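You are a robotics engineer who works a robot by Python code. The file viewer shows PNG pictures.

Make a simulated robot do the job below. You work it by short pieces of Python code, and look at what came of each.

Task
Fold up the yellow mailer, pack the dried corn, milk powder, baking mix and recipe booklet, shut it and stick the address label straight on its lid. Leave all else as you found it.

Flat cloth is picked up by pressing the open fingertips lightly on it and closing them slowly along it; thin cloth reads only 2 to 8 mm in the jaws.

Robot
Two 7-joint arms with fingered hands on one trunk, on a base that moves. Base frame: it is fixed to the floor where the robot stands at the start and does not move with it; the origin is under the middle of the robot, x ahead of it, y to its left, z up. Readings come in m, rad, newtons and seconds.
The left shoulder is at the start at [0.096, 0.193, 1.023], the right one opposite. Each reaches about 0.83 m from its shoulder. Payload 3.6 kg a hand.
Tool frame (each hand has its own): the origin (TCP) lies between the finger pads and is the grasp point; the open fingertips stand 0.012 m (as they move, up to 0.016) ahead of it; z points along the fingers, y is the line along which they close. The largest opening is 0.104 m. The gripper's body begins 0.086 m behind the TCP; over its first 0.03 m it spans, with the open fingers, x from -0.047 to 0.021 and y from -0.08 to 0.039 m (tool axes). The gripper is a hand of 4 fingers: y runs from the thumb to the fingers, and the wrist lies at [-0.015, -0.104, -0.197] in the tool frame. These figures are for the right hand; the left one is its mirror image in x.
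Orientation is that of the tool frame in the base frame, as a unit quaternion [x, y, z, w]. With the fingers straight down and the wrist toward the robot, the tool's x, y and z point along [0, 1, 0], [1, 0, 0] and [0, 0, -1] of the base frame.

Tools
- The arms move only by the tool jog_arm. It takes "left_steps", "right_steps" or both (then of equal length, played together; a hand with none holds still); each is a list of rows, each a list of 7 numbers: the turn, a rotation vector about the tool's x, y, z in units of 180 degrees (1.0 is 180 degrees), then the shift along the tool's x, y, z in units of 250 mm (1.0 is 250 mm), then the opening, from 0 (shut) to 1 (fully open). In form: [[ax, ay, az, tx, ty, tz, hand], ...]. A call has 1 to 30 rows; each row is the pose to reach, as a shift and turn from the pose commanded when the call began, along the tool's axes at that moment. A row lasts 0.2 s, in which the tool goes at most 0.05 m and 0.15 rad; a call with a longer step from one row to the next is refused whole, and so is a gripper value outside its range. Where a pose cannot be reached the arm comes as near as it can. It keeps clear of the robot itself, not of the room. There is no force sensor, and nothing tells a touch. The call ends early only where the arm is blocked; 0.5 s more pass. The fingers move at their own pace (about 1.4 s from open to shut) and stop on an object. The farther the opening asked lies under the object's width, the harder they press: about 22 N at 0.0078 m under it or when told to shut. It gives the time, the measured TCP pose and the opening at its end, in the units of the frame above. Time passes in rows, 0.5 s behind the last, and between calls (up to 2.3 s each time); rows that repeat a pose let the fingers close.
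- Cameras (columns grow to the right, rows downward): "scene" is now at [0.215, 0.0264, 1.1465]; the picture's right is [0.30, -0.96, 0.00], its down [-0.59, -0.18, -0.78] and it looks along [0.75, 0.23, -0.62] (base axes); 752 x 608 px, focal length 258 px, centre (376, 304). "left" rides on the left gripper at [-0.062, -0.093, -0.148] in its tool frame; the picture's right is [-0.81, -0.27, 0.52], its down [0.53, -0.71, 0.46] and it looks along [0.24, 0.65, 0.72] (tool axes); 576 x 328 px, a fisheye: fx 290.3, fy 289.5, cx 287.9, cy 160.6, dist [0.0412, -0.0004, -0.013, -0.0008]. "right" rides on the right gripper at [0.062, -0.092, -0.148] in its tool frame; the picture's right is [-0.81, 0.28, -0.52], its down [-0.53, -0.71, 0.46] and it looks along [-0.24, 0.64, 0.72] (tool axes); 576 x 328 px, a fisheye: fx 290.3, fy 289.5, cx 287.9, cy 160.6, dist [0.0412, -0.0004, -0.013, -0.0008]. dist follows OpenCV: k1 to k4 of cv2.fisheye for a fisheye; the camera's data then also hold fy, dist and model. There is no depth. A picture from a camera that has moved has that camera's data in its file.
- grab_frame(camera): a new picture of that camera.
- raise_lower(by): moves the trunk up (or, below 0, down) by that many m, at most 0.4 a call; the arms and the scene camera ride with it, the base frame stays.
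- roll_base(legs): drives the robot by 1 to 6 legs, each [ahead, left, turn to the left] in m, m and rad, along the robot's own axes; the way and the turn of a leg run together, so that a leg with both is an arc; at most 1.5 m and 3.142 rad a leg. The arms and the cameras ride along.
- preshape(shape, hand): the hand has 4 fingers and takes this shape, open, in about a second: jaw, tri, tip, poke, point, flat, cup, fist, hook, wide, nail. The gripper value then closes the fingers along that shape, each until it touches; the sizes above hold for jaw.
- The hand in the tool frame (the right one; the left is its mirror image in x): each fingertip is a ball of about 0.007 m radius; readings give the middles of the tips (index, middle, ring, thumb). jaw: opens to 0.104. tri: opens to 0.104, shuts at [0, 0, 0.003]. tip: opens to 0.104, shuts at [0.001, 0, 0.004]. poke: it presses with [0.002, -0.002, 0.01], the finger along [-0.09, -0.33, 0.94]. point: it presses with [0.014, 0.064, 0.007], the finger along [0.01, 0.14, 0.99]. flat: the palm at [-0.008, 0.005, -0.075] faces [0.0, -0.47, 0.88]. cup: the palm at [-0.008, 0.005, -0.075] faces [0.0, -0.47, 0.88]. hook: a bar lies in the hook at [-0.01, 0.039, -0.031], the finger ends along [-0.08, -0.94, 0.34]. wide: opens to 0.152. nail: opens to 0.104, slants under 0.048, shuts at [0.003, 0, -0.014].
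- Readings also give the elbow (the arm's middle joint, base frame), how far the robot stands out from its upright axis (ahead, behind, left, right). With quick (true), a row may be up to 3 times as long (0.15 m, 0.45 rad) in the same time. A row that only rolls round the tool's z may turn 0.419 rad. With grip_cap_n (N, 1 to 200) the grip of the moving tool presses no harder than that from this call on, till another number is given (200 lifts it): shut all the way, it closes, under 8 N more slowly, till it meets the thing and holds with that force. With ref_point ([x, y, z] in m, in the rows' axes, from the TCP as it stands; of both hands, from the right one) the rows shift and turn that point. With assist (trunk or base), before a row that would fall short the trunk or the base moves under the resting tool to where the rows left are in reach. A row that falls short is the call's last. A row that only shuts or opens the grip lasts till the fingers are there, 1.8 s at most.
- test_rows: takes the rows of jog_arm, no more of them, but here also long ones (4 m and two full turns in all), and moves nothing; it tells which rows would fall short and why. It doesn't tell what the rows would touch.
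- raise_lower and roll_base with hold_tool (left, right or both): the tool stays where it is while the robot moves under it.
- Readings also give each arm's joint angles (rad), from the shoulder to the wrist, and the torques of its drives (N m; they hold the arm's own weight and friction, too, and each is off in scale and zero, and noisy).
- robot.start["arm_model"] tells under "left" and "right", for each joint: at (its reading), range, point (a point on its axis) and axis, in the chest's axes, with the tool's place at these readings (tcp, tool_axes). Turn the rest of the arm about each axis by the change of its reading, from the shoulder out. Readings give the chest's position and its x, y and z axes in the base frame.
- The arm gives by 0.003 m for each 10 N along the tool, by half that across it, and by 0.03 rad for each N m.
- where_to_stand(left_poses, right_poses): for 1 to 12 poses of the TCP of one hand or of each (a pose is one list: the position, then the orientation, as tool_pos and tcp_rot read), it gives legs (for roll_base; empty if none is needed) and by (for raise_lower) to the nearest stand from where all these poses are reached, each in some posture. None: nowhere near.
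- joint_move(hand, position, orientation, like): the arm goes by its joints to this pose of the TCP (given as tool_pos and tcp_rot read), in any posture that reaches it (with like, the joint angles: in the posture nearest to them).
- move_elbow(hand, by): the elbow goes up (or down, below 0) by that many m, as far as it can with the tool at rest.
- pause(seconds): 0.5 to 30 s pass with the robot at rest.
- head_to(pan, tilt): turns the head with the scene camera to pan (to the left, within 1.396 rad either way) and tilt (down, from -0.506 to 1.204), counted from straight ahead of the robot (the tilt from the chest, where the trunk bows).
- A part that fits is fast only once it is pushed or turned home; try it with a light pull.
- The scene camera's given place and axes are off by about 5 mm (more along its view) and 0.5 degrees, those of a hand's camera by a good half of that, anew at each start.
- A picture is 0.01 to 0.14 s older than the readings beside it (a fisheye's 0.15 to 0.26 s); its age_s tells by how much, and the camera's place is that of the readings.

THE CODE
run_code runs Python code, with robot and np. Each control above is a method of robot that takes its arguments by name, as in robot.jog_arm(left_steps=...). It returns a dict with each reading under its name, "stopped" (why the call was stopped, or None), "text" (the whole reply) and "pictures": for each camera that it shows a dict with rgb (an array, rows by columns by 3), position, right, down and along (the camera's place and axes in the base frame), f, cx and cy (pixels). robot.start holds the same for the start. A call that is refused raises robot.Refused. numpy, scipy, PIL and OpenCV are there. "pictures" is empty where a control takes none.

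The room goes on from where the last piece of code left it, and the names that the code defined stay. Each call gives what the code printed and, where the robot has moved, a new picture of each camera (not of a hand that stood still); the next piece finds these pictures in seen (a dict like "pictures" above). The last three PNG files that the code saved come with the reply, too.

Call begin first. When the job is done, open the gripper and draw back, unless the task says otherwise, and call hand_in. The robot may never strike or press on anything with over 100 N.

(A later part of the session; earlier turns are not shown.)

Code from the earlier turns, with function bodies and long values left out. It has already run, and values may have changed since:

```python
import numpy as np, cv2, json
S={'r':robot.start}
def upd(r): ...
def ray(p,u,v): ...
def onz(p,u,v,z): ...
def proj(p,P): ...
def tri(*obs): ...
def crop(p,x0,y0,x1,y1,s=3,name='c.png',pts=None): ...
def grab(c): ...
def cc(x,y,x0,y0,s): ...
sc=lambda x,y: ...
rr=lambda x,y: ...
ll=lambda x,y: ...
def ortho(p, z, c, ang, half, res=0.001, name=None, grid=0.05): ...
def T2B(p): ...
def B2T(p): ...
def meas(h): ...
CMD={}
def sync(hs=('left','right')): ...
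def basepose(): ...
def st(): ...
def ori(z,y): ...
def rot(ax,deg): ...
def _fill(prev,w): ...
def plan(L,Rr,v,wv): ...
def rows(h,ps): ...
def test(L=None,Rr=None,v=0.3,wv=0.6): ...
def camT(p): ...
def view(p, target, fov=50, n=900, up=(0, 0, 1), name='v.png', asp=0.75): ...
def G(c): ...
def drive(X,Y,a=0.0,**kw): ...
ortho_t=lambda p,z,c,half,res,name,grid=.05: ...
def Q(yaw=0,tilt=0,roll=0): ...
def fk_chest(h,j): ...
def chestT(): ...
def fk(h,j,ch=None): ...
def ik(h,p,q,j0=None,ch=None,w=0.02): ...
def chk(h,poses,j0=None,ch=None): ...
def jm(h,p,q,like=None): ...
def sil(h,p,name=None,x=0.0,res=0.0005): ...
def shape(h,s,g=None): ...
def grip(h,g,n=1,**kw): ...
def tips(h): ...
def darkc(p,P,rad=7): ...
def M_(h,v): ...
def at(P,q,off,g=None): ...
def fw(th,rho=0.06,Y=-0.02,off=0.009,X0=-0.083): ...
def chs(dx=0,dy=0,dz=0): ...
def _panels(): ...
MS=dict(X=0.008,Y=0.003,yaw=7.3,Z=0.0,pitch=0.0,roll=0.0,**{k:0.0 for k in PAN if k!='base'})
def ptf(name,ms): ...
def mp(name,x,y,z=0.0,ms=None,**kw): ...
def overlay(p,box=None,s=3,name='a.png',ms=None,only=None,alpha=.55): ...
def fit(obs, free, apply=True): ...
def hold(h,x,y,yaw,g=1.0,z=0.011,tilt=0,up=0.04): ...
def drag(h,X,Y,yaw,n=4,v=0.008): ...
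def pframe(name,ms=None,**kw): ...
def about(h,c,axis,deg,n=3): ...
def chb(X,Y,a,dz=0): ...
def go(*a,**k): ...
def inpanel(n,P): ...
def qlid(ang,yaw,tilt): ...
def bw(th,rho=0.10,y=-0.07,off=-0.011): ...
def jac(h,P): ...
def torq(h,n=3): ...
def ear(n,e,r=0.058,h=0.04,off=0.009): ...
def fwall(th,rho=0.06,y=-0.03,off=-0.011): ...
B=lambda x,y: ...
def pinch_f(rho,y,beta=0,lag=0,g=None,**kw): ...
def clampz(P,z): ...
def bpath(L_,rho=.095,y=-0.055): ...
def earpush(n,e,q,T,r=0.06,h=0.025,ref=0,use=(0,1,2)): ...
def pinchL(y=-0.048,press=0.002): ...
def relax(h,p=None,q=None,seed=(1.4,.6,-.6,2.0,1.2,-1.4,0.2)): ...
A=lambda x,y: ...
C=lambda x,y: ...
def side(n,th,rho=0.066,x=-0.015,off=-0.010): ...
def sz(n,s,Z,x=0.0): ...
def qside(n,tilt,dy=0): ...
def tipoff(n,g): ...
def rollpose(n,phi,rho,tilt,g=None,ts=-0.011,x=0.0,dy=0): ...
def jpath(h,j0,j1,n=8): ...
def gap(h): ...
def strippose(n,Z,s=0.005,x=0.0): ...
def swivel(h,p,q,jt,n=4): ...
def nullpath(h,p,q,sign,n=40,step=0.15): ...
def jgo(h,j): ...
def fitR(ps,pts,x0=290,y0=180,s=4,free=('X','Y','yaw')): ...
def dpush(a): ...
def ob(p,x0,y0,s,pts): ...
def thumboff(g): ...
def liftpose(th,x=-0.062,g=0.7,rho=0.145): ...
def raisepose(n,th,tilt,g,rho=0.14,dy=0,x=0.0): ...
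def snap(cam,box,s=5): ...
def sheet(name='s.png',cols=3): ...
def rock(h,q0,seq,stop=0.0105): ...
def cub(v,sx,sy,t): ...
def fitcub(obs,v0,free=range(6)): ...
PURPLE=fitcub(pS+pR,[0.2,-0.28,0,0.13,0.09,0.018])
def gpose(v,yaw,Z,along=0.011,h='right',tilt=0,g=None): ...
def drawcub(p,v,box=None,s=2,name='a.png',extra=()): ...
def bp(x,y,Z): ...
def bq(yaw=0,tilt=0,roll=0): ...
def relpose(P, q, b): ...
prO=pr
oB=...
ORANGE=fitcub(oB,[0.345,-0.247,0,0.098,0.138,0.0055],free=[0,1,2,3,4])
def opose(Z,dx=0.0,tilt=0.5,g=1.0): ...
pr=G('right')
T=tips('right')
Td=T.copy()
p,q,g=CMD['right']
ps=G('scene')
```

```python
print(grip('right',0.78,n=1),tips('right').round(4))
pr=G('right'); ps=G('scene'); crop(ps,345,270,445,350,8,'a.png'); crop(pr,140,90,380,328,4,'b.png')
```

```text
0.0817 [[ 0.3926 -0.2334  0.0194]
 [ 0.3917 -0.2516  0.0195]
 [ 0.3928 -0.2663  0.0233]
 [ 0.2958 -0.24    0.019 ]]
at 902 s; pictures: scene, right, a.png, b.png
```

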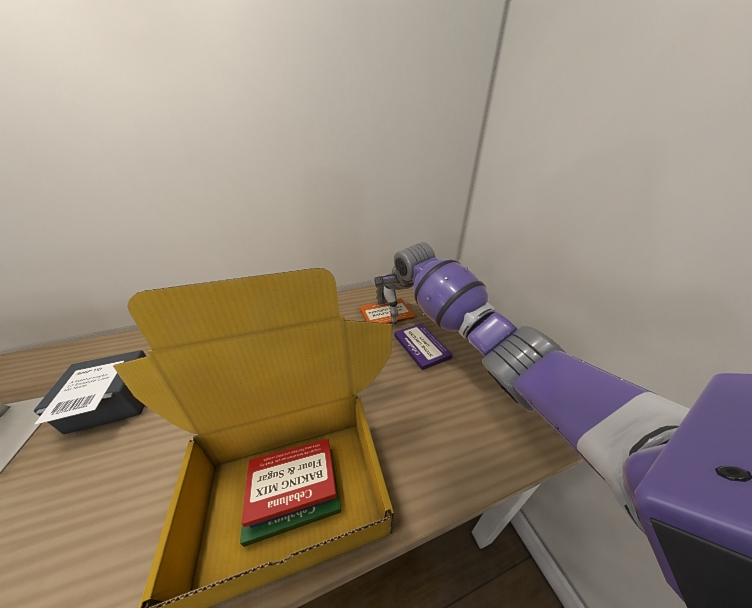

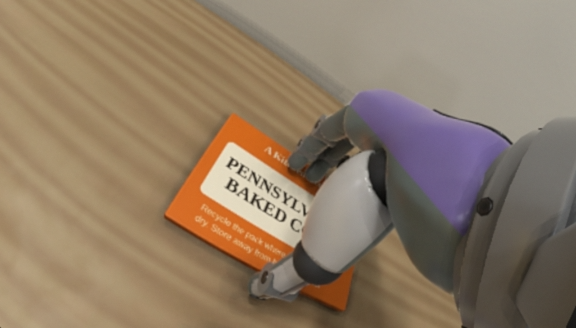

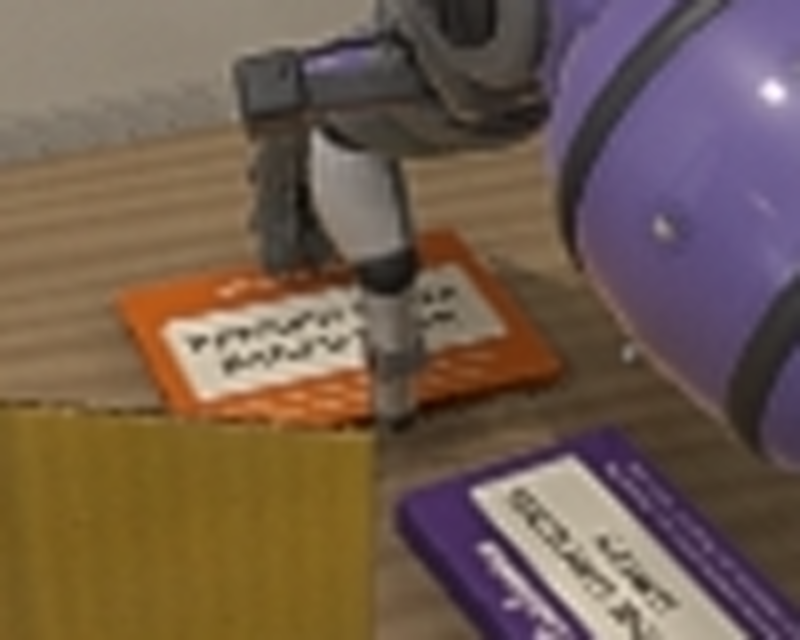

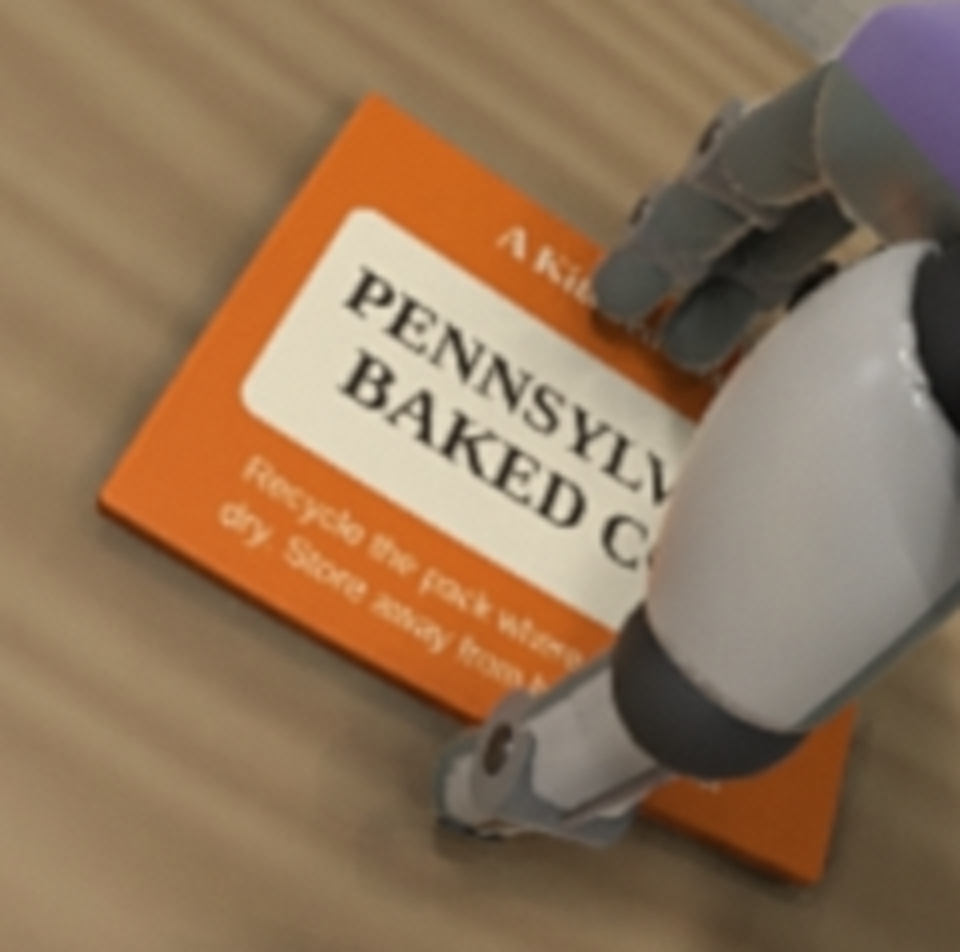

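```python
oB=ob(pr,140,90,4,[(371,89,1,1,1),(97,500,-1,1,1),(823,877,-1,-1,1)])
ORANGE=fitcub(oB,ORANGE,free=[0,1,2])
ORANGE[0]-=0.001
grip('right',1.0,n=2,grip_cap_n=6)
go(Rr=[opose(0.02)],v=0.01,show=False)
go(Rr=[opose(0.0088)],v=0.004,show=False)
print(S['r']['right_width'],tips('right').round(4),meas('right')[0].round(4))
print(grip('right',0.88,n=3),tips('right').round(4))
p,q,g=CMD['right']
go(Rr=[(p+[-0.002,-0.06,0],q,0.88)],v=0.008); print(tips('right').round(4))
pr=G('right'); drawcub(pr,ORANGE+[-0.002,-0.06,0,0,0,0],(120,100,380,328),4,'a.png',list(tips('right')))
```

```text
[ 0.3607 -0.2458 -0.541   0.0981  0.1383  0.0055] rms 0.63
0.0959 [[ 0.4185 -0.2352  0.0085]
 [ 0.4193 -0.2518  0.0075]
 [ 0.4189 -0.2682  0.0108]
 [ 0.2997 -0.2404  0.0085]] [ 0.3599 -0.2403  0.0101]
0.0942 [[ 0.4142 -0.2352  0.0076]
 [ 0.4138 -0.2512  0.0075]
 [ 0.4132 -0.2674  0.011 ]
 [ 0.3024 -0.2397  0.008 ]]
L p [-0.2222  0.2957 -0.4477] err [ 0.0004 -0.0001 -0.0001] 0.0deg y [ 0.46  0.75 -0.48] z [ 0.11 -0.59 -0.8 ] w 0.0102 elb [-0.41  0.27  0.02] j [ 0.36  0.23 -0.04  0.69  1.22 -0.29  0.01]
R p [ 0.3579 -0.3011  0.01  ] err [-0.0006 -0.0008  0.0012] 0.3deg y [ 1.   -0.01  0.01] z [ 0.01 -0.   -1.  ] w 0.0943 elb [-0.04 -0.31  0.18] j [ 1.44  0.65 -0.34  0.9   0.65 -1.08  0.04]
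base (array([-0.4026,  0.0009]), np.float64(0.2039803971544042)) trunk [-0.353, 0.183] t 913.4
[[ 0.4123 -0.2958  0.0072]
 [ 0.4119 -0.3118  0.0071]
 [ 0.4088 -0.3279  0.0108]
 [ 0.3005 -0.3003  0.0075]]
at 913 s; pictures: scene, right, a.png
```

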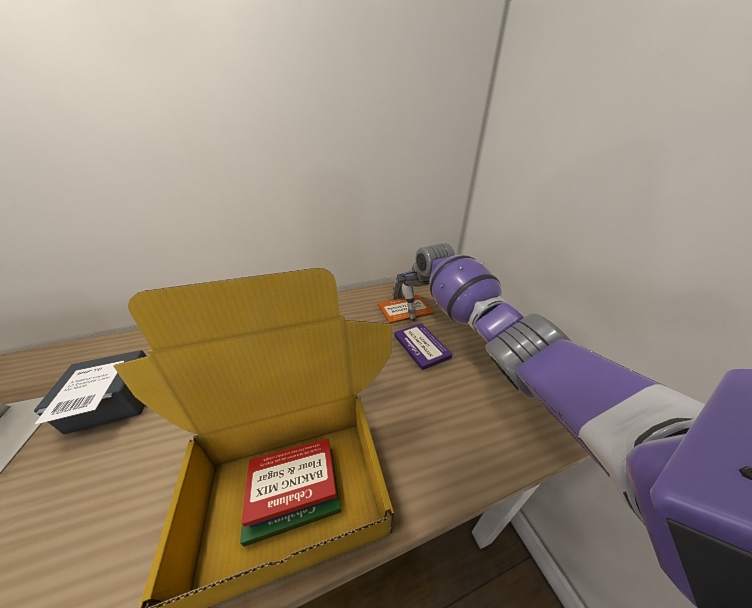

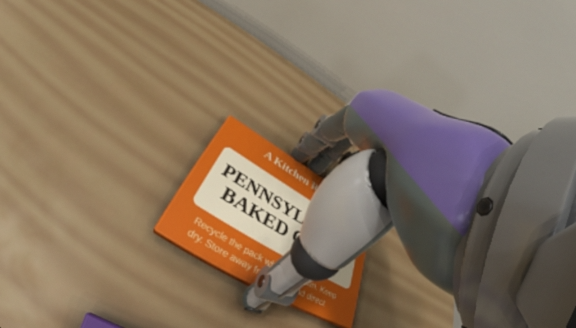

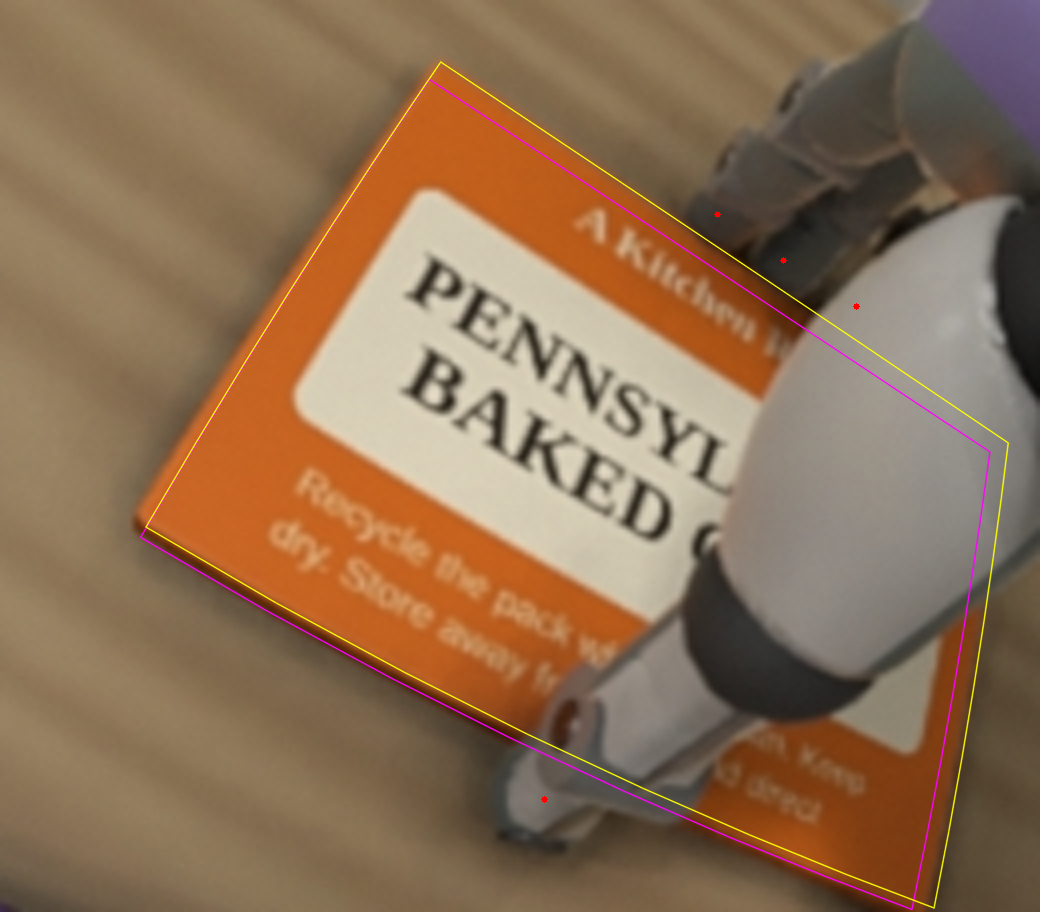

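```python
p,q,g=CMD['right']; Z=p[2]
go(Rr=[(np.array([0.345,-0.37,Z]),q,0.88),(np.array([0.335,-0.412,Z]),q,0.88)],v=0.012,show=False)
print(tips('right').round(4))
go(Rr=[(np.array([0.24,-0.412,Z]),q,0.88)],v=0.012); print(tips('right').round(4))
ps=G('scene'); crop(ps,360,260,560,420,5,'a.png')
```

```text
[[ 0.3877 -0.4065  0.0075]
 [ 0.3873 -0.4225  0.0074]
 [ 0.3843 -0.4387  0.0112]
 [ 0.2767 -0.4116  0.0071]]
L p [-0.2222  0.2957 -0.4476] err [ 0.0004 -0.0001  0.    ] 0.0deg y [ 0.46  0.75 -0.48] z [ 0.11 -0.59 -0.8 ] w 0.0102 elb [-0.41  0.27  0.02] j [ 0.35  0.23 -0.04  0.7   1.2  -0.29  0.04]
R p [ 0.2403 -0.414   0.0106] err [ 0.0003 -0.002   0.0018] 0.5deg y [ 1.   -0.01  0.02] z [ 0.02 -0.   -1.  ] w 0.0948 elb [-0.15 -0.42  0.17] j [ 0.86  1.03 -0.05  1.37  0.96 -1.07  0.07]
base (array([-0.4026,  0.0009]), np.float64(0.2039803971544042)) trunk [-0.353, 0.183] t 917.8
[[ 0.2947 -0.4087  0.008 ]
 [ 0.2946 -0.4262  0.0072]
 [ 0.2912 -0.4409  0.0117]
 [ 0.1843 -0.4137  0.0069]]
at 918 s; pictures: scene, right, a.png
```

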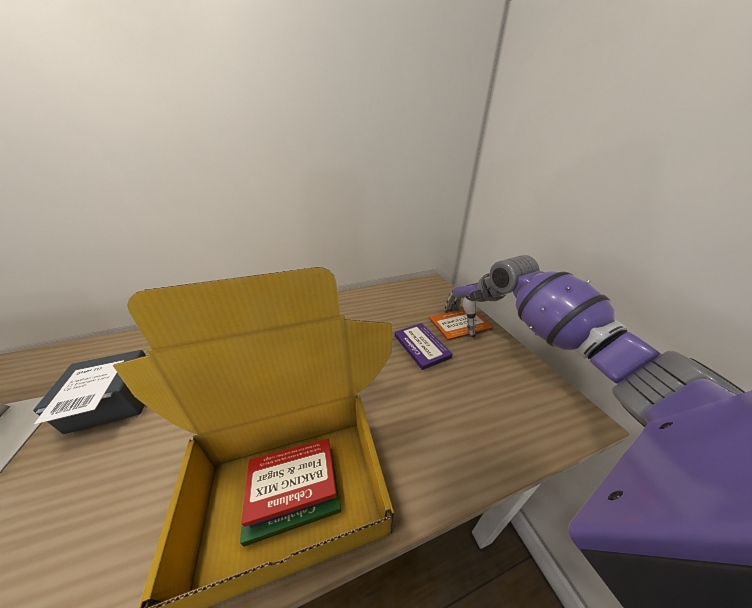

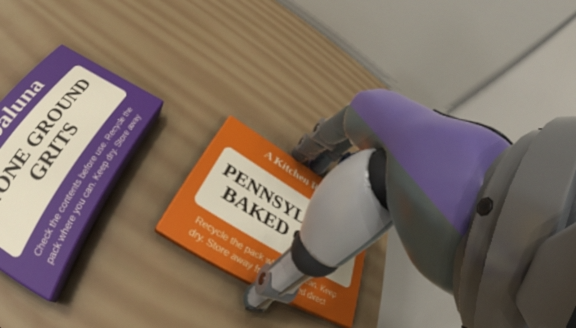

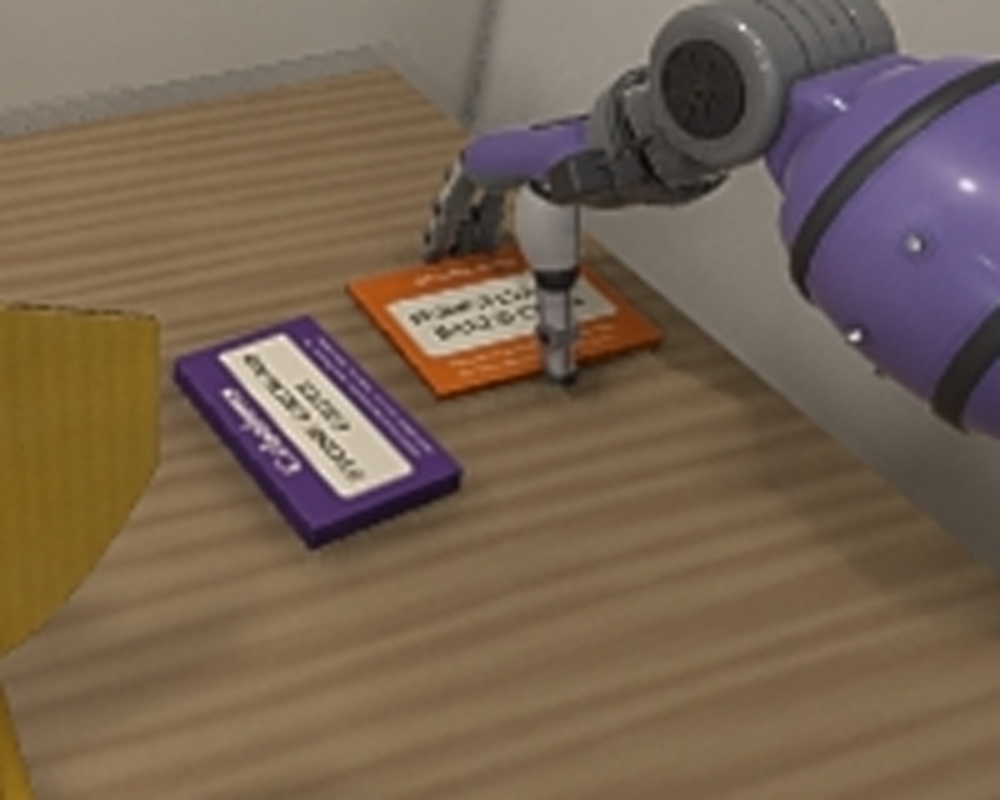

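```python
import inspect
print(CMD); print(MS)
p=G('scene'); crop(p,0,0,752,608,1.5,'a.png')
p=G('right'); crop(p,0,0,576,328,2,'b.png')
```

```text
{'left': (array([-0.2226,  0.2957, -0.4476]), Rotation.from_matrix(array([[-0.8807,  0.4598,  0.1135],
                            [ 0.3143,  0.7466, -0.5864],
                            [-0.3544, -0.4808, -0.802 ]])), 0.1), 'right': (array([ 0.24  , -0.412 ,  0.0088]), Rotation.from_matrix(array([[ 0.0094,  0.9999,  0.0087],
                            [ 1.    , -0.0094, -0.0001],
                            [ 0.    ,  0.0087, -1.    ]])), 0.88)}
{'X': -0.02386762510238822, 'Y': 0.05746649093920283, 'yaw': -2.8325735610539926, 'Z': 0, 'pitch': 0, 'roll': 0, 'f': 89, 'b': 87, 'lid': -1.9343331733704974, 't': 0.0, 'efL': 90, 'ebL': 90, 'oL': 90, 'sL': 90, 'iL': 90, 'dL': -28.559936579019578, 'efR': 90.60813805616695, 'ebR': 92.23572096497655, 'oR': 90, 'sR': 90, 'iR': 90, 'dR': -6.685547543672176}
at 918 s; pictures: a.png, b.png
```

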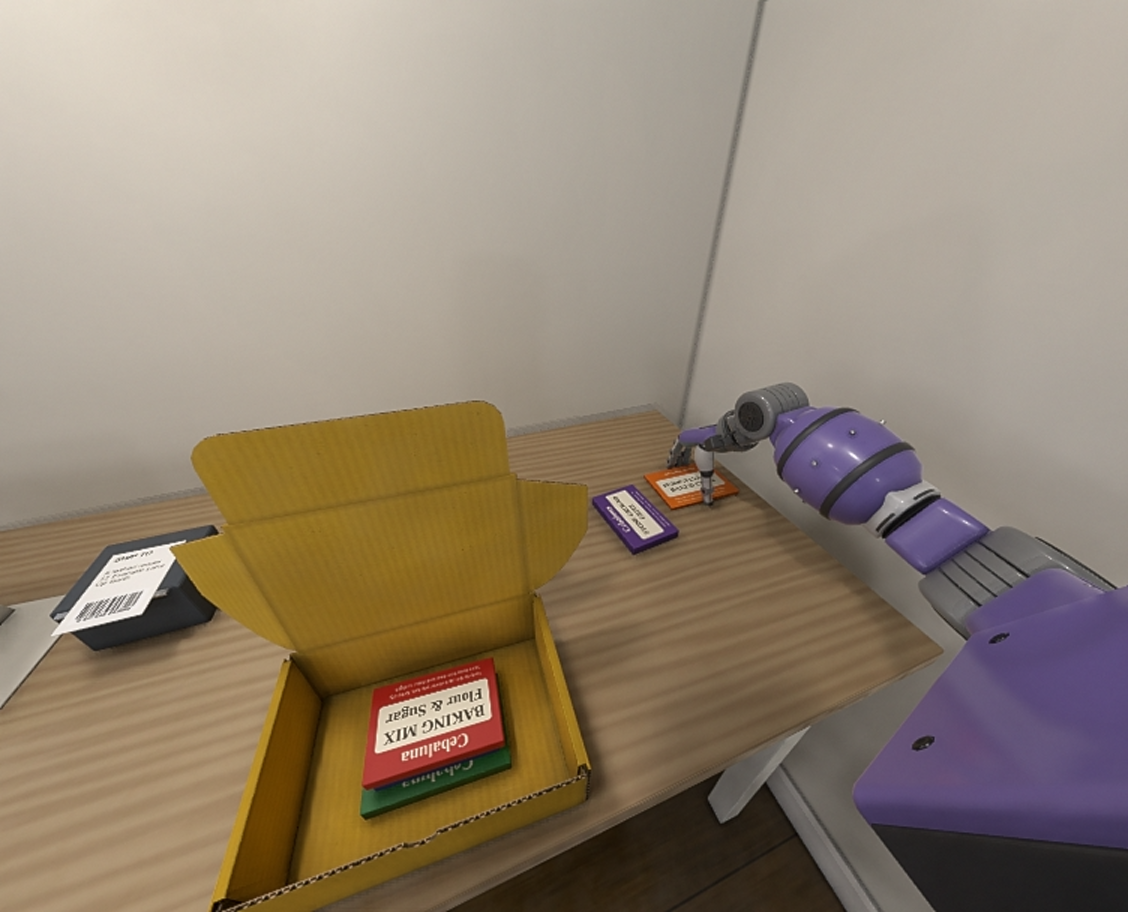

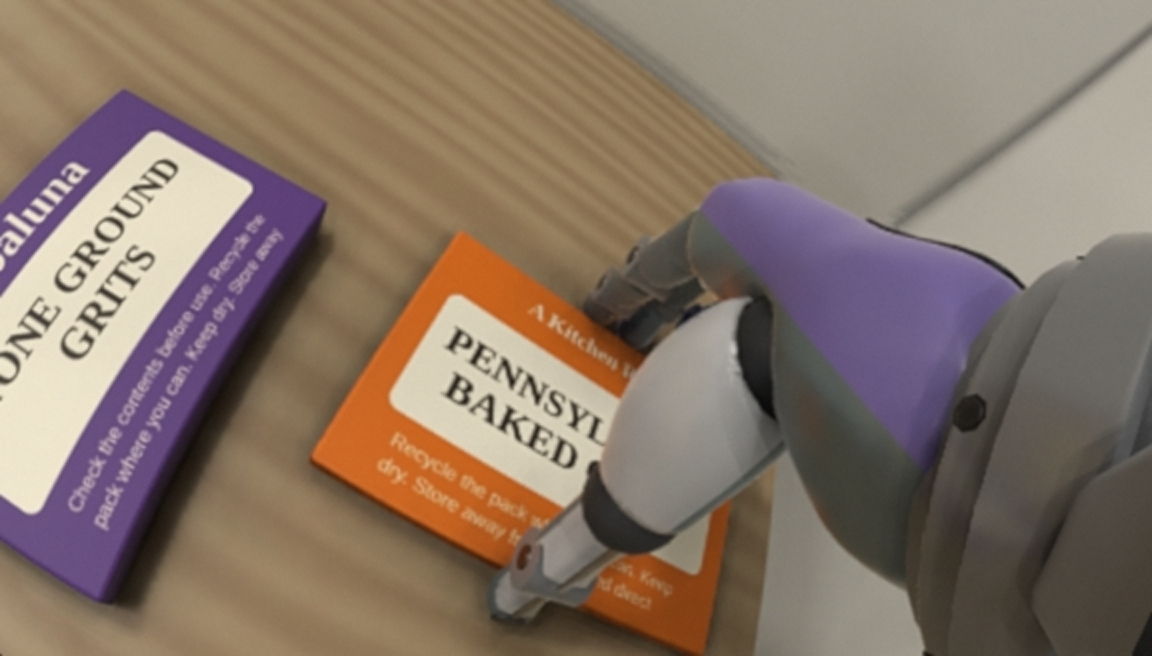

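```python
st(); print(ORANGE,PURPLE)
```

```text
L p [-0.2222  0.2957 -0.4476] err [ 0.0004 -0.0001  0.    ] 0.0deg y [ 0.46  0.75 -0.48] z [ 0.11 -0.59 -0.8 ] w 0.0102 elb [-0.41  0.27  0.02] j [ 0.35  0.23 -0.04  0.7   1.2  -0.29  0.04]
R p [ 0.2403 -0.414   0.0106] err [ 0.0003 -0.002   0.0018] 0.5deg y [ 1.   -0.01  0.02] z [ 0.02 -0.   -1.  ] w 0.0948 elb [-0.15 -0.42  0.17] j [ 0.86  1.03 -0.05  1.37  0.96 -1.07  0.07]
base (array([-0.4026,  0.0009]), np.float64(0.2039803971544042)) trunk [-0.353, 0.183] t 917.8
[ 0.3597 -0.2458 -0.541   0.0981  0.1383  0.0055] [ 0.1973 -0.2766  5.8008  0.1324  0.0834  0.0118]
at 918 s; pictures: none, as the robot has not moved
```

```python
q=Q(0,0.5)
j=chk('right',[((x,-0.412,0.0088),q) for x in (0.2,0.16,0.12,0.08,0.04)])
for b in [(-0.6,-0.05,11.7),(-0.65,-0.05,5),(-0.7,-0.05,0)]:
    print(b)
    j1=chk('right',[((0.10,-0.412,0.0088),q),((0.03,-0.38,0.0088),q),((-0.04,-0.32,0.0088),q),((-0.11,-0.30,0.0088),q)],j,chb(*b))
```

```text
r [ 0.2   -0.412  0.009] e 0.0000 0.0 j [ 0.6   1.07  0.13  1.54  0.98 -1.08  0.13] marg 0.93 elb [-0.19 -0.44  0.17] wr [ 0.09 -0.43  0.21]
r [ 0.16  -0.412  0.009] e 0.0000 0.0 j [ 0.36  1.02  0.37  1.7   0.96 -1.12  0.14] marg 0.81 elb [-0.23 -0.44  0.16] wr [ 0.05 -0.43  0.21]
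r [ 0.12  -0.412  0.009] e 0.0000 0.0 j [ 0.19  0.94  0.56  1.84  0.94 -1.17  0.12] marg 0.67 elb [-0.27 -0.44  0.15] wr [ 0.01 -0.43  0.21]
r [ 0.08  -0.412  0.009] e 0.0000 0.0 j [ 0.05  0.84  0.71  1.97  0.95 -1.21  0.09] marg 0.54 elb [-0.31 -0.43  0.14] wr [-0.03 -0.43  0.21]
r [ 0.04  -0.412  0.009] e 0.0000 0.0 j [-0.06  0.74  0.83  2.08  0.96 -1.23  0.05] marg 0.43 elb [-0.35 -0.42  0.13] wr [-0.07 -0.43  0.21]
(-0.6, -0.05, 11.7)
r [ 0.1   -0.412  0.009] e 0.0001 0.0 j [ 1.16  0.64  0.13  1.18  0.54 -1.27 -0.14] marg 0.74 elb [-0.28 -0.37  0.13] wr [-0.01 -0.43  0.21]
r [ 0.03  -0.38   0.009] e 0.0000 0.0 j [ 0.87  0.6   0.25  1.62  0.53 -1.42  0.  ] marg 0.59 elb [-0.34 -0.38  0.09] wr [-0.08 -0.4   0.21]
r [-0.04  -0.32   0.009] e 0.0000 0.0 j [ 0.67  0.51  0.27  2.    0.45 -1.55  0.16] marg 0.45 elb [-0.39 -0.37  0.06] wr [-0.15 -0.34  0.21]
r [-0.11  -0.3    0.009] e 0.0000 0.0 j [ 0.47  0.45  0.34  2.28  0.43 -1.62  0.21] marg 0.23 elb [-0.45 -0.36  0.04] wr [-0.22 -0.31  0.21]
(-0.65, -0.05, 5)
r [ 0.1   -0.412  0.009] e 0.0002 0.0 j [ 1.6   0.41  0.07  0.59  0.34 -1.05 -0.34] marg 0.55 elb [-0.28 -0.34  0.2 ] wr [-0.01 -0.43  0.21]
r [ 0.03  -0.38   0.009] e 0.0000 0.0 j [ 1.21  0.39  0.15  1.28  0.34 -1.35 -0.16] marg 0.65 elb [-0.34 -0.34  0.11] wr [-0.08 -0.4   0.21]
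r [-0.04  -0.32   0.009] e 0.0000 0.0 j [ 0.98  0.31  0.15  1.72  0.28 -1.53 -0.02] marg 0.48 elb [-0.4  -0.32  0.06] wr [-0.15 -0.34  0.21]
r [-0.11  -0.3    0.009] e 0.0000 0.0 j [ 0.78  0.27  0.18  2.03  0.27 -1.64  0.03] marg 0.36 elb [-0.45 -0.32  0.03] wr [-0.22 -0.31  0.21]
(-0.7, -0.05, 0)
r [ 0.1   -0.412  0.009] e 0.0288 6.7 j [ 1.81  0.27  0.08  0.2   0.23 -0.73 -0.38] marg 0.16 elb [-0.33 -0.33  0.26] wr [-0.05 -0.41  0.2 ]
r [ 0.03  -0.38   0.009] e 0.0131 3.5 j [ 1.9   0.27  0.07  0.04  0.22 -0.85 -0.39] marg 0.01 elb [-0.32 -0.33  0.28] wr [-0.05 -0.4   0.21]
r [-0.04  -0.32   0.009] e 0.0521 15.6 j [ 1.92  0.2   0.02  0.04  0.2  -1.05 -0.29] marg 0.01 elb [-0.32 -0.31  0.29] wr [-0.04 -0.36  0.22]
r [-0.11  -0.3    0.009] e 0.0834 26.3 j [ 1.92  0.19  0.    0.04  0.21 -1.24 -0.29] marg 0.01 elb [-0.31 -0.3   0.29] wr [-0.04 -0.36  0.21]
at 918 s; pictures: none, as the robot has not moved
```

```python
q=Q(0,0.5)
go(Rr=[((0.14,-0.414,0.0088),q,0.88)],v=0.012)
p=G('right'); crop(p,0,0,576,328,2,'a.png')
keep=dict(CMD)
drive(-0.58,-0.04,basepose()[1],hold_tool='right')
CMD['right']=(np.r_[meas('right')[0][:2],0.0088],keep['right'][1],keep['right'][2])
p=G('right'); crop(p,0,0,576,328,2,'b.png')
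```

```text
L p [-0.2222  0.2957 -0.4476] err [ 0.0004 -0.0001  0.    ] 0.0deg y [ 0.46  0.75 -0.48] z [ 0.11 -0.59 -0.8 ] w 0.0102 elb [-0.41  0.27  0.02] j [ 0.36  0.23 -0.04  0.69  1.22 -0.29  0.01]
R p [ 0.1397 -0.415   0.0119] err [-0.0003 -0.001   0.0031] 0.6deg y [ 1.   -0.01  0.02] z [ 0.02 -0.   -1.  ] w 0.095 elb [-0.26 -0.45  0.18] j [ 0.17  1.06  0.47  1.78  0.99 -1.06  0.2 ]
base (array([-0.4026,  0.0009]), np.float64(0.2039803971544042)) trunk [-0.353, 0.183] t 920.0
L p [-0.4016  0.2558 -0.4489] err [0. 0. 0.] 0.0deg y [ 0.46  0.75 -0.48] z [ 0.11 -0.59 -0.8 ] w 0.0102 elb [-0.58  0.23  0.02] j [ 0.36  0.23 -0.04  0.69  1.22 -0.29  0.01]
R p [ 0.1366 -0.415   0.0117] err [0. 0. 0.] 0.0deg y [ 1.   -0.01  0.01] z [ 0.01 -0.   -1.  ] w 0.0943 elb [-0.26 -0.4   0.18] j [ 1.28  0.84 -0.28  1.04  0.82 -1.08 -0.02]
base (array([-0.5791, -0.0397]), np.float64(0.2029803971544042)) trunk [-0.354, 0.182] t 924.1
at 924 s; pictures: scene, right, left, a.png, b.png
```

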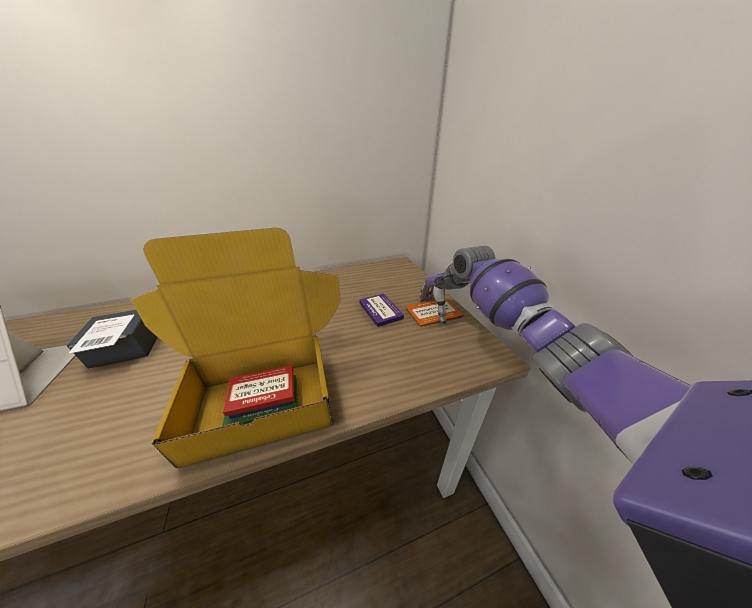

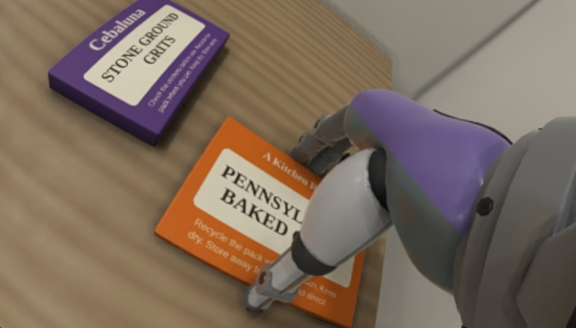

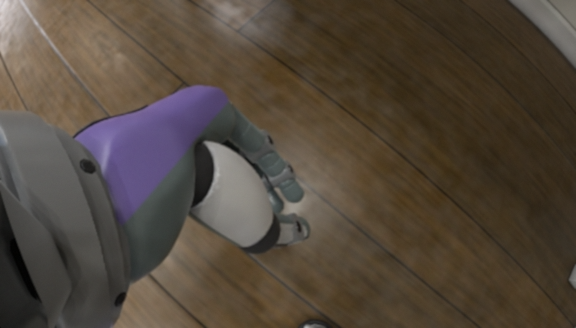

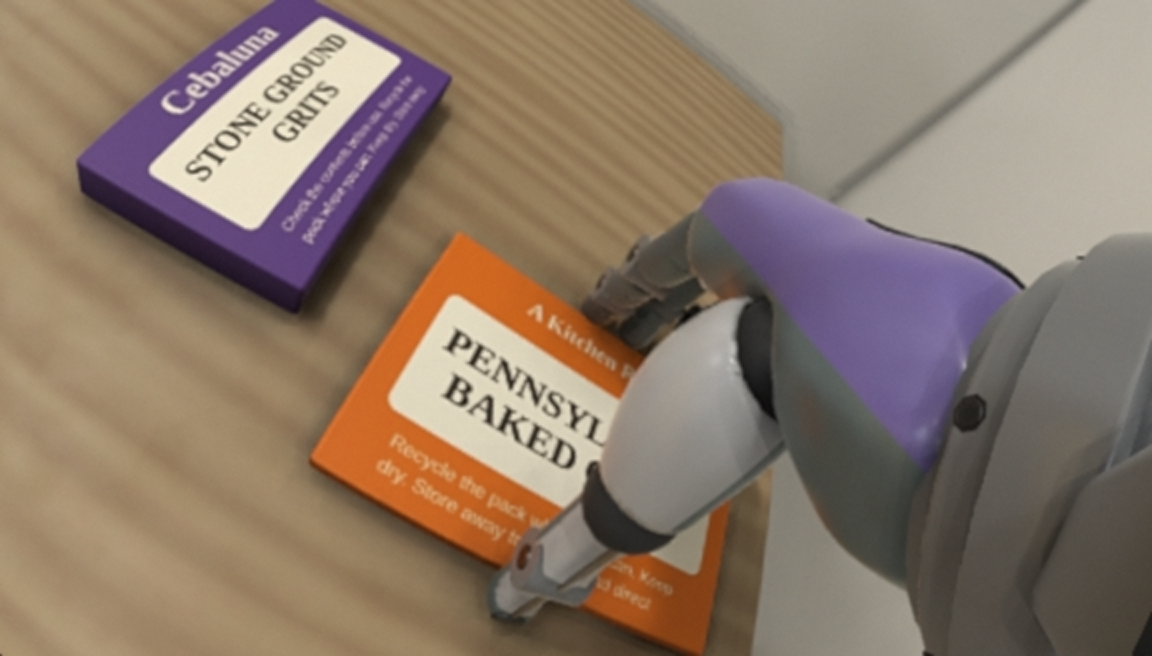

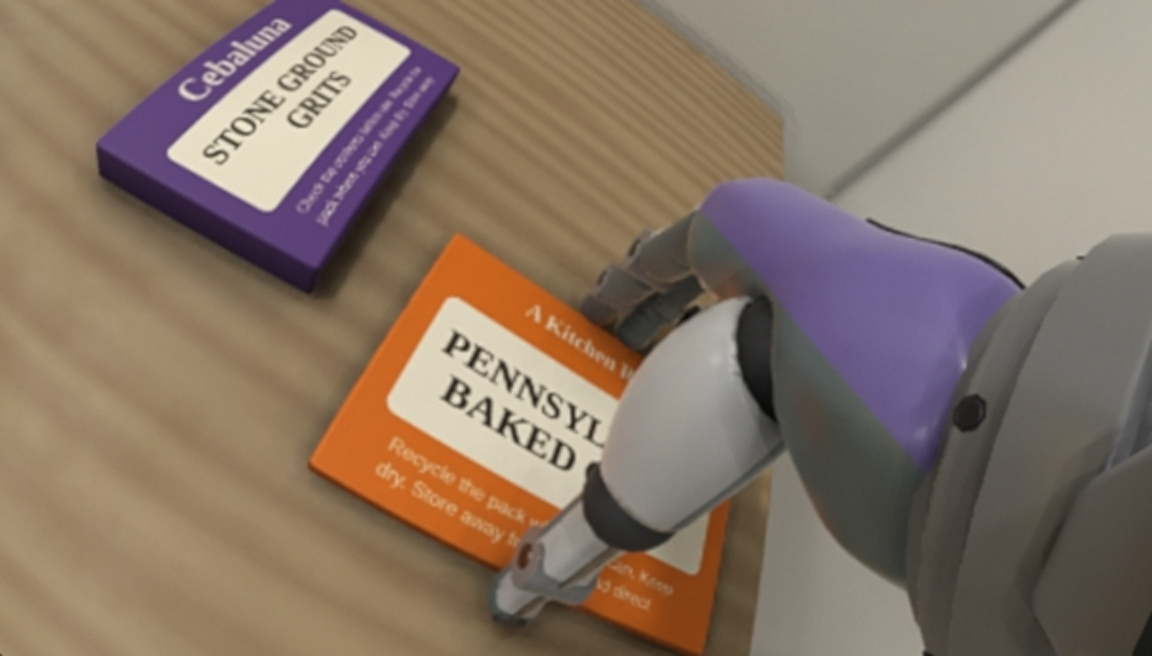

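```python
q=Q(0,0.5)
go(Rr=[((0.04,-0.41,0.0085),q,0.88),((-0.02,-0.33,0.0085),q,0.88),((-0.06,-0.30,0.0085),q,0.88)],v=0.014)
p=G('right'); crop(p,0,0,576,328,2,'a.png')
ps=G('scene'); 
P=meas('right')[0]
ortho(ps,0.0,(P[0],P[1]),0,(0.15,0.2),0.0005,'b.png',0.05);
```

```text
L p [-0.4013  0.2558 -0.449 ] err [ 0.0003  0.     -0.0001] 0.0deg y [ 0.46  0.75 -0.48] z [ 0.11 -0.59 -0.8 ] w 0.0102 elb [-0.58  0.23  0.02] j [ 0.36  0.23 -0.04  0.69  1.22 -0.29  0.01]
R p [-0.0576 -0.2996  0.0111] err [0.0024 0.0004 0.0026] 0.7deg y [ 1.   -0.01  0.02] z [ 0.02 -0.   -1.  ] w 0.0947 elb [-0.4  -0.47  0.16] j [ 0.42  1.02  0.05  2.16  0.64 -1.28  0.71]
base (array([-0.5789, -0.0396]), np.float64(0.2029803971544042)) trunk [-0.354, 0.182] t 928.2
at 928 s; pictures: scene, right, a.png, b.png
```

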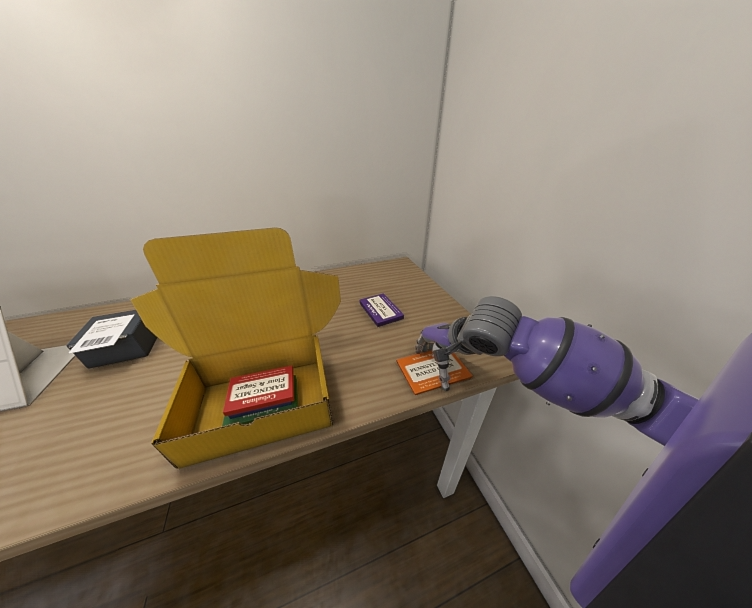

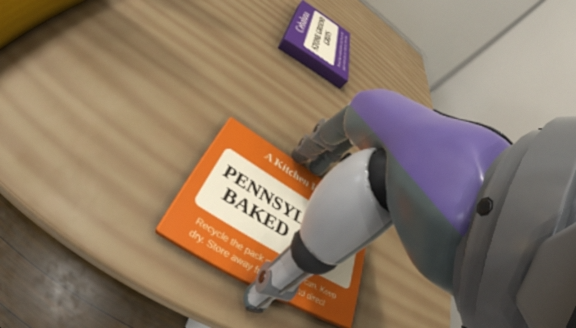

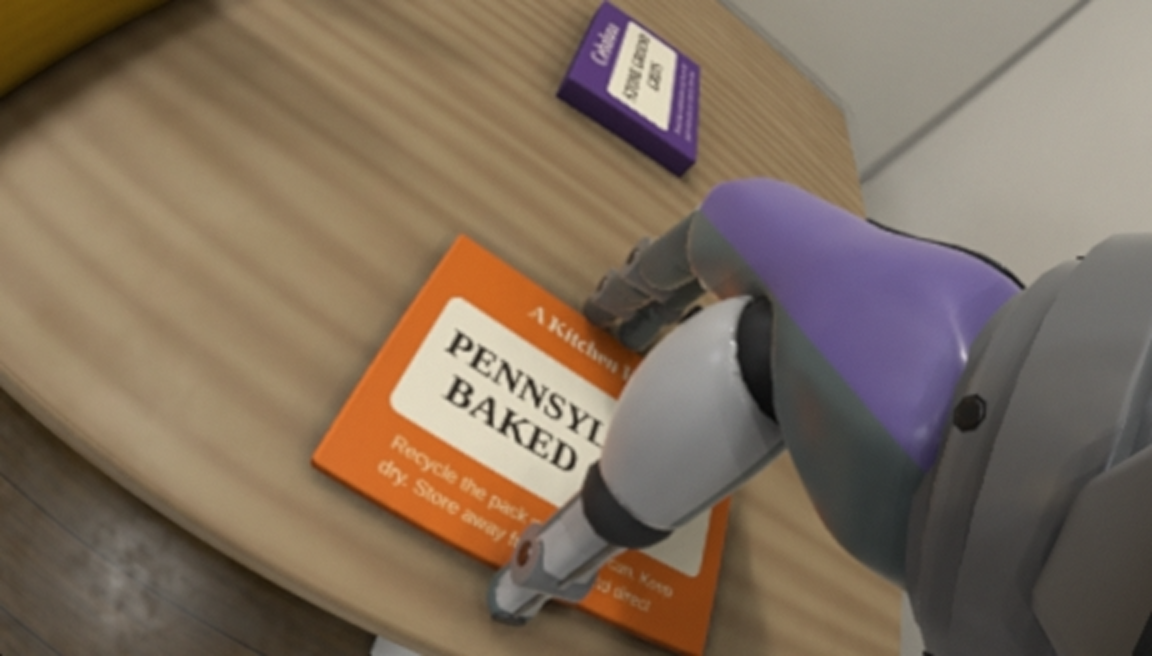

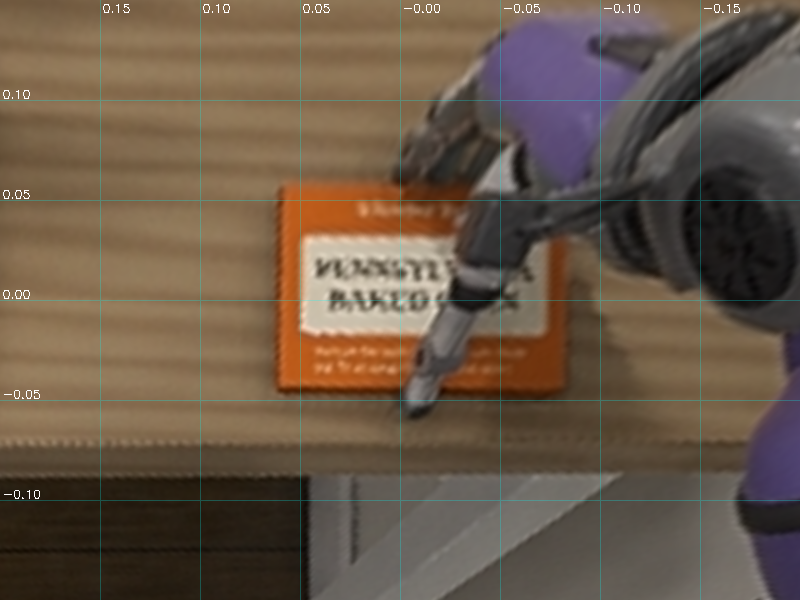

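```python
q=Q(0,0.5)
grip('right',1.0)
go(Rr=[((-0.095,-0.30,0.0090),q,1.0)],v=0.008)
p=G('right'); crop(p,0,0,576,328,2,'a.png')
ps=G('scene'); 
ortho(ps,0.0,(-0.125,-0.3),0,(0.15,0.2),0.0005,'b.png',0.05);
```

```text
L p [-0.4012  0.2557 -0.449 ] err [ 0.0004 -0.0001 -0.0001] 0.0deg y [ 0.46  0.75 -0.48] z [ 0.11 -0.59 -0.8 ] w 0.0102 elb [-0.58  0.23  0.02] j [ 0.36  0.23 -0.04  0.69  1.22 -0.29  0.01]
R p [-0.0935 -0.2992  0.0103] err [0.0015 0.0008 0.0013] 0.4deg y [ 1.   -0.01  0.01] z [ 0.01 -0.   -1.  ] w 0.0947 elb [-0.43 -0.48  0.16] j [ 0.23  1.02  0.19  2.28  0.62 -1.28  0.74]
base (array([-0.5789, -0.0396]), np.float64(0.2029803971544042)) trunk [-0.354, 0.182] t 935.1
at 937 s; pictures: scene, right, a.png, b.png
```

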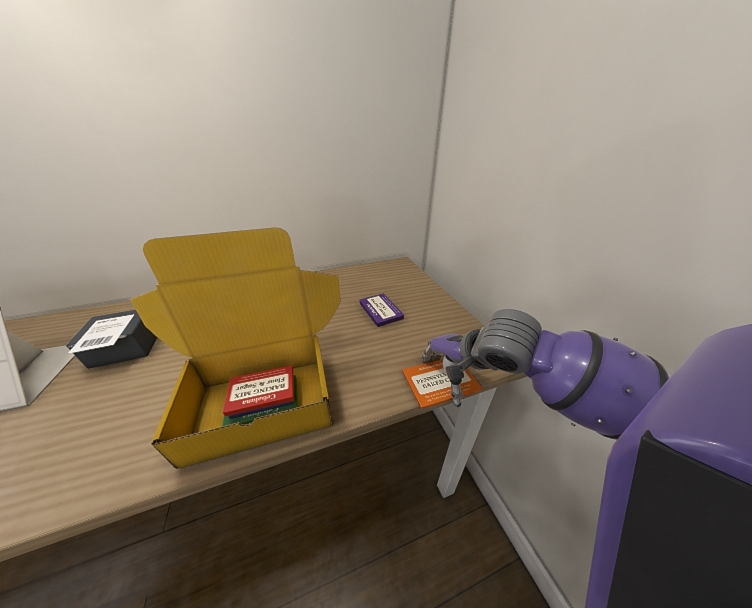

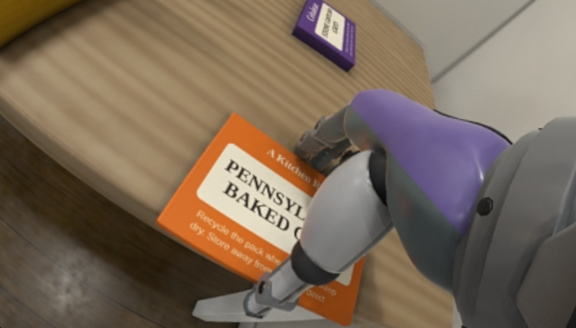

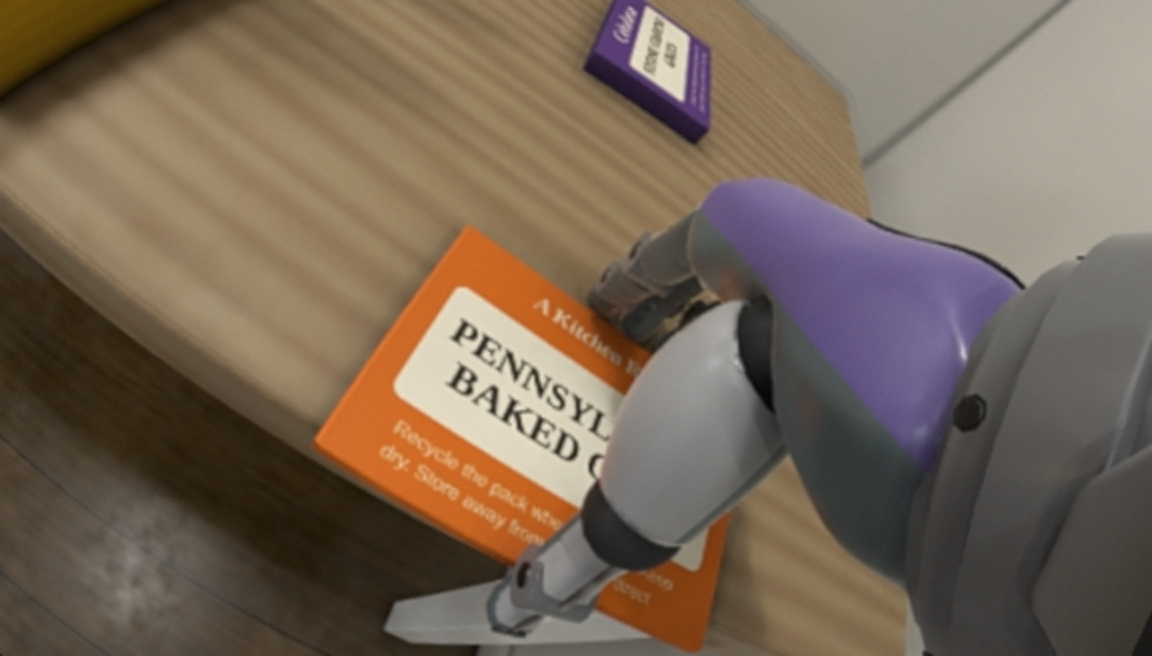

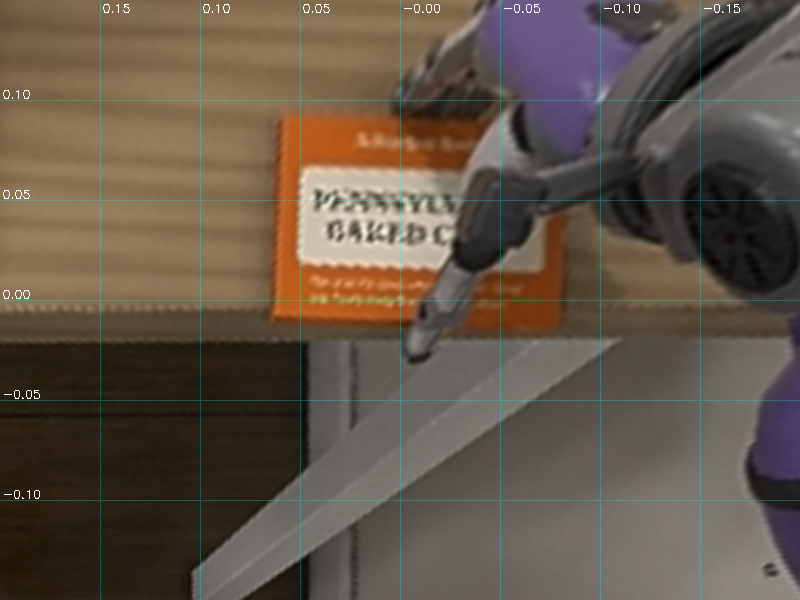

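```python
q=Q(0,0.5)
go(Rr=[((-0.116,-0.298,0.0092),q,1.0)],v=0.006)
p=G('right'); crop(p,0,0,576,328,2,'a.png')
go(Rr=[((-0.113,-0.298,0.0105),q,1.0),((-0.113,-0.298,0.03),q,1.0)],v=0.004,show=False)
go(Rr=[((-0.113,-0.298,0.07),q,1.0)],v=0.02)
ps=G('scene'); 
ortho(ps,0.0,(-0.125,-0.3),0,(0.15,0.2),0.0005,'b.png',0.05);
```

```text
L p [-0.4016  0.2558 -0.4491] err [-0.0001  0.0001 -0.0002] 0.1deg y [ 0.46  0.75 -0.48] z [ 0.11 -0.59 -0.8 ] w 0.0102 elb [-0.58  0.23  0.02] j [ 0.36  0.23 -0.04  0.67  1.25 -0.28 -0.03]
R p [-0.1147 -0.2977  0.0097] err [0.0013 0.0003 0.0005] 0.4deg y [ 1.   -0.01  0.01] z [ 0.01 -0.   -1.  ] w 0.0947 elb [-0.45 -0.48  0.16] j [ 0.12  1.    0.26  2.35  0.6  -1.29  0.76]
base (array([-0.5789, -0.0396]), np.float64(0.2029803971544042)) trunk [-0.354, 0.182] t 939.9
L p [-0.4012  0.2557 -0.4491] err [ 0.0004 -0.0001 -0.0002] 0.1deg y [ 0.46  0.75 -0.48] z [ 0.11 -0.59 -0.8 ] w 0.0102 elb [-0.58  0.23  0.02] j [ 0.36  0.23 -0.04  0.67  1.25 -0.28 -0.02]
R p [-0.1123 -0.2964  0.07  ] err [ 0.0007  0.0016 -0.    ] 0.4deg y [ 1.   -0.01  0.01] z [ 0.01 -0.   -1.  ] w 0.0949 elb [-0.43 -0.49  0.18] j [ 0.2   1.08  0.37  2.42  0.77 -1.43  0.78]
base (array([-0.5789, -0.0396]), np.float64(0.2029803971544042)) trunk [-0.354, 0.182] t 944.0
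at 945 s; pictures: scene, right, a.png, b.png
```

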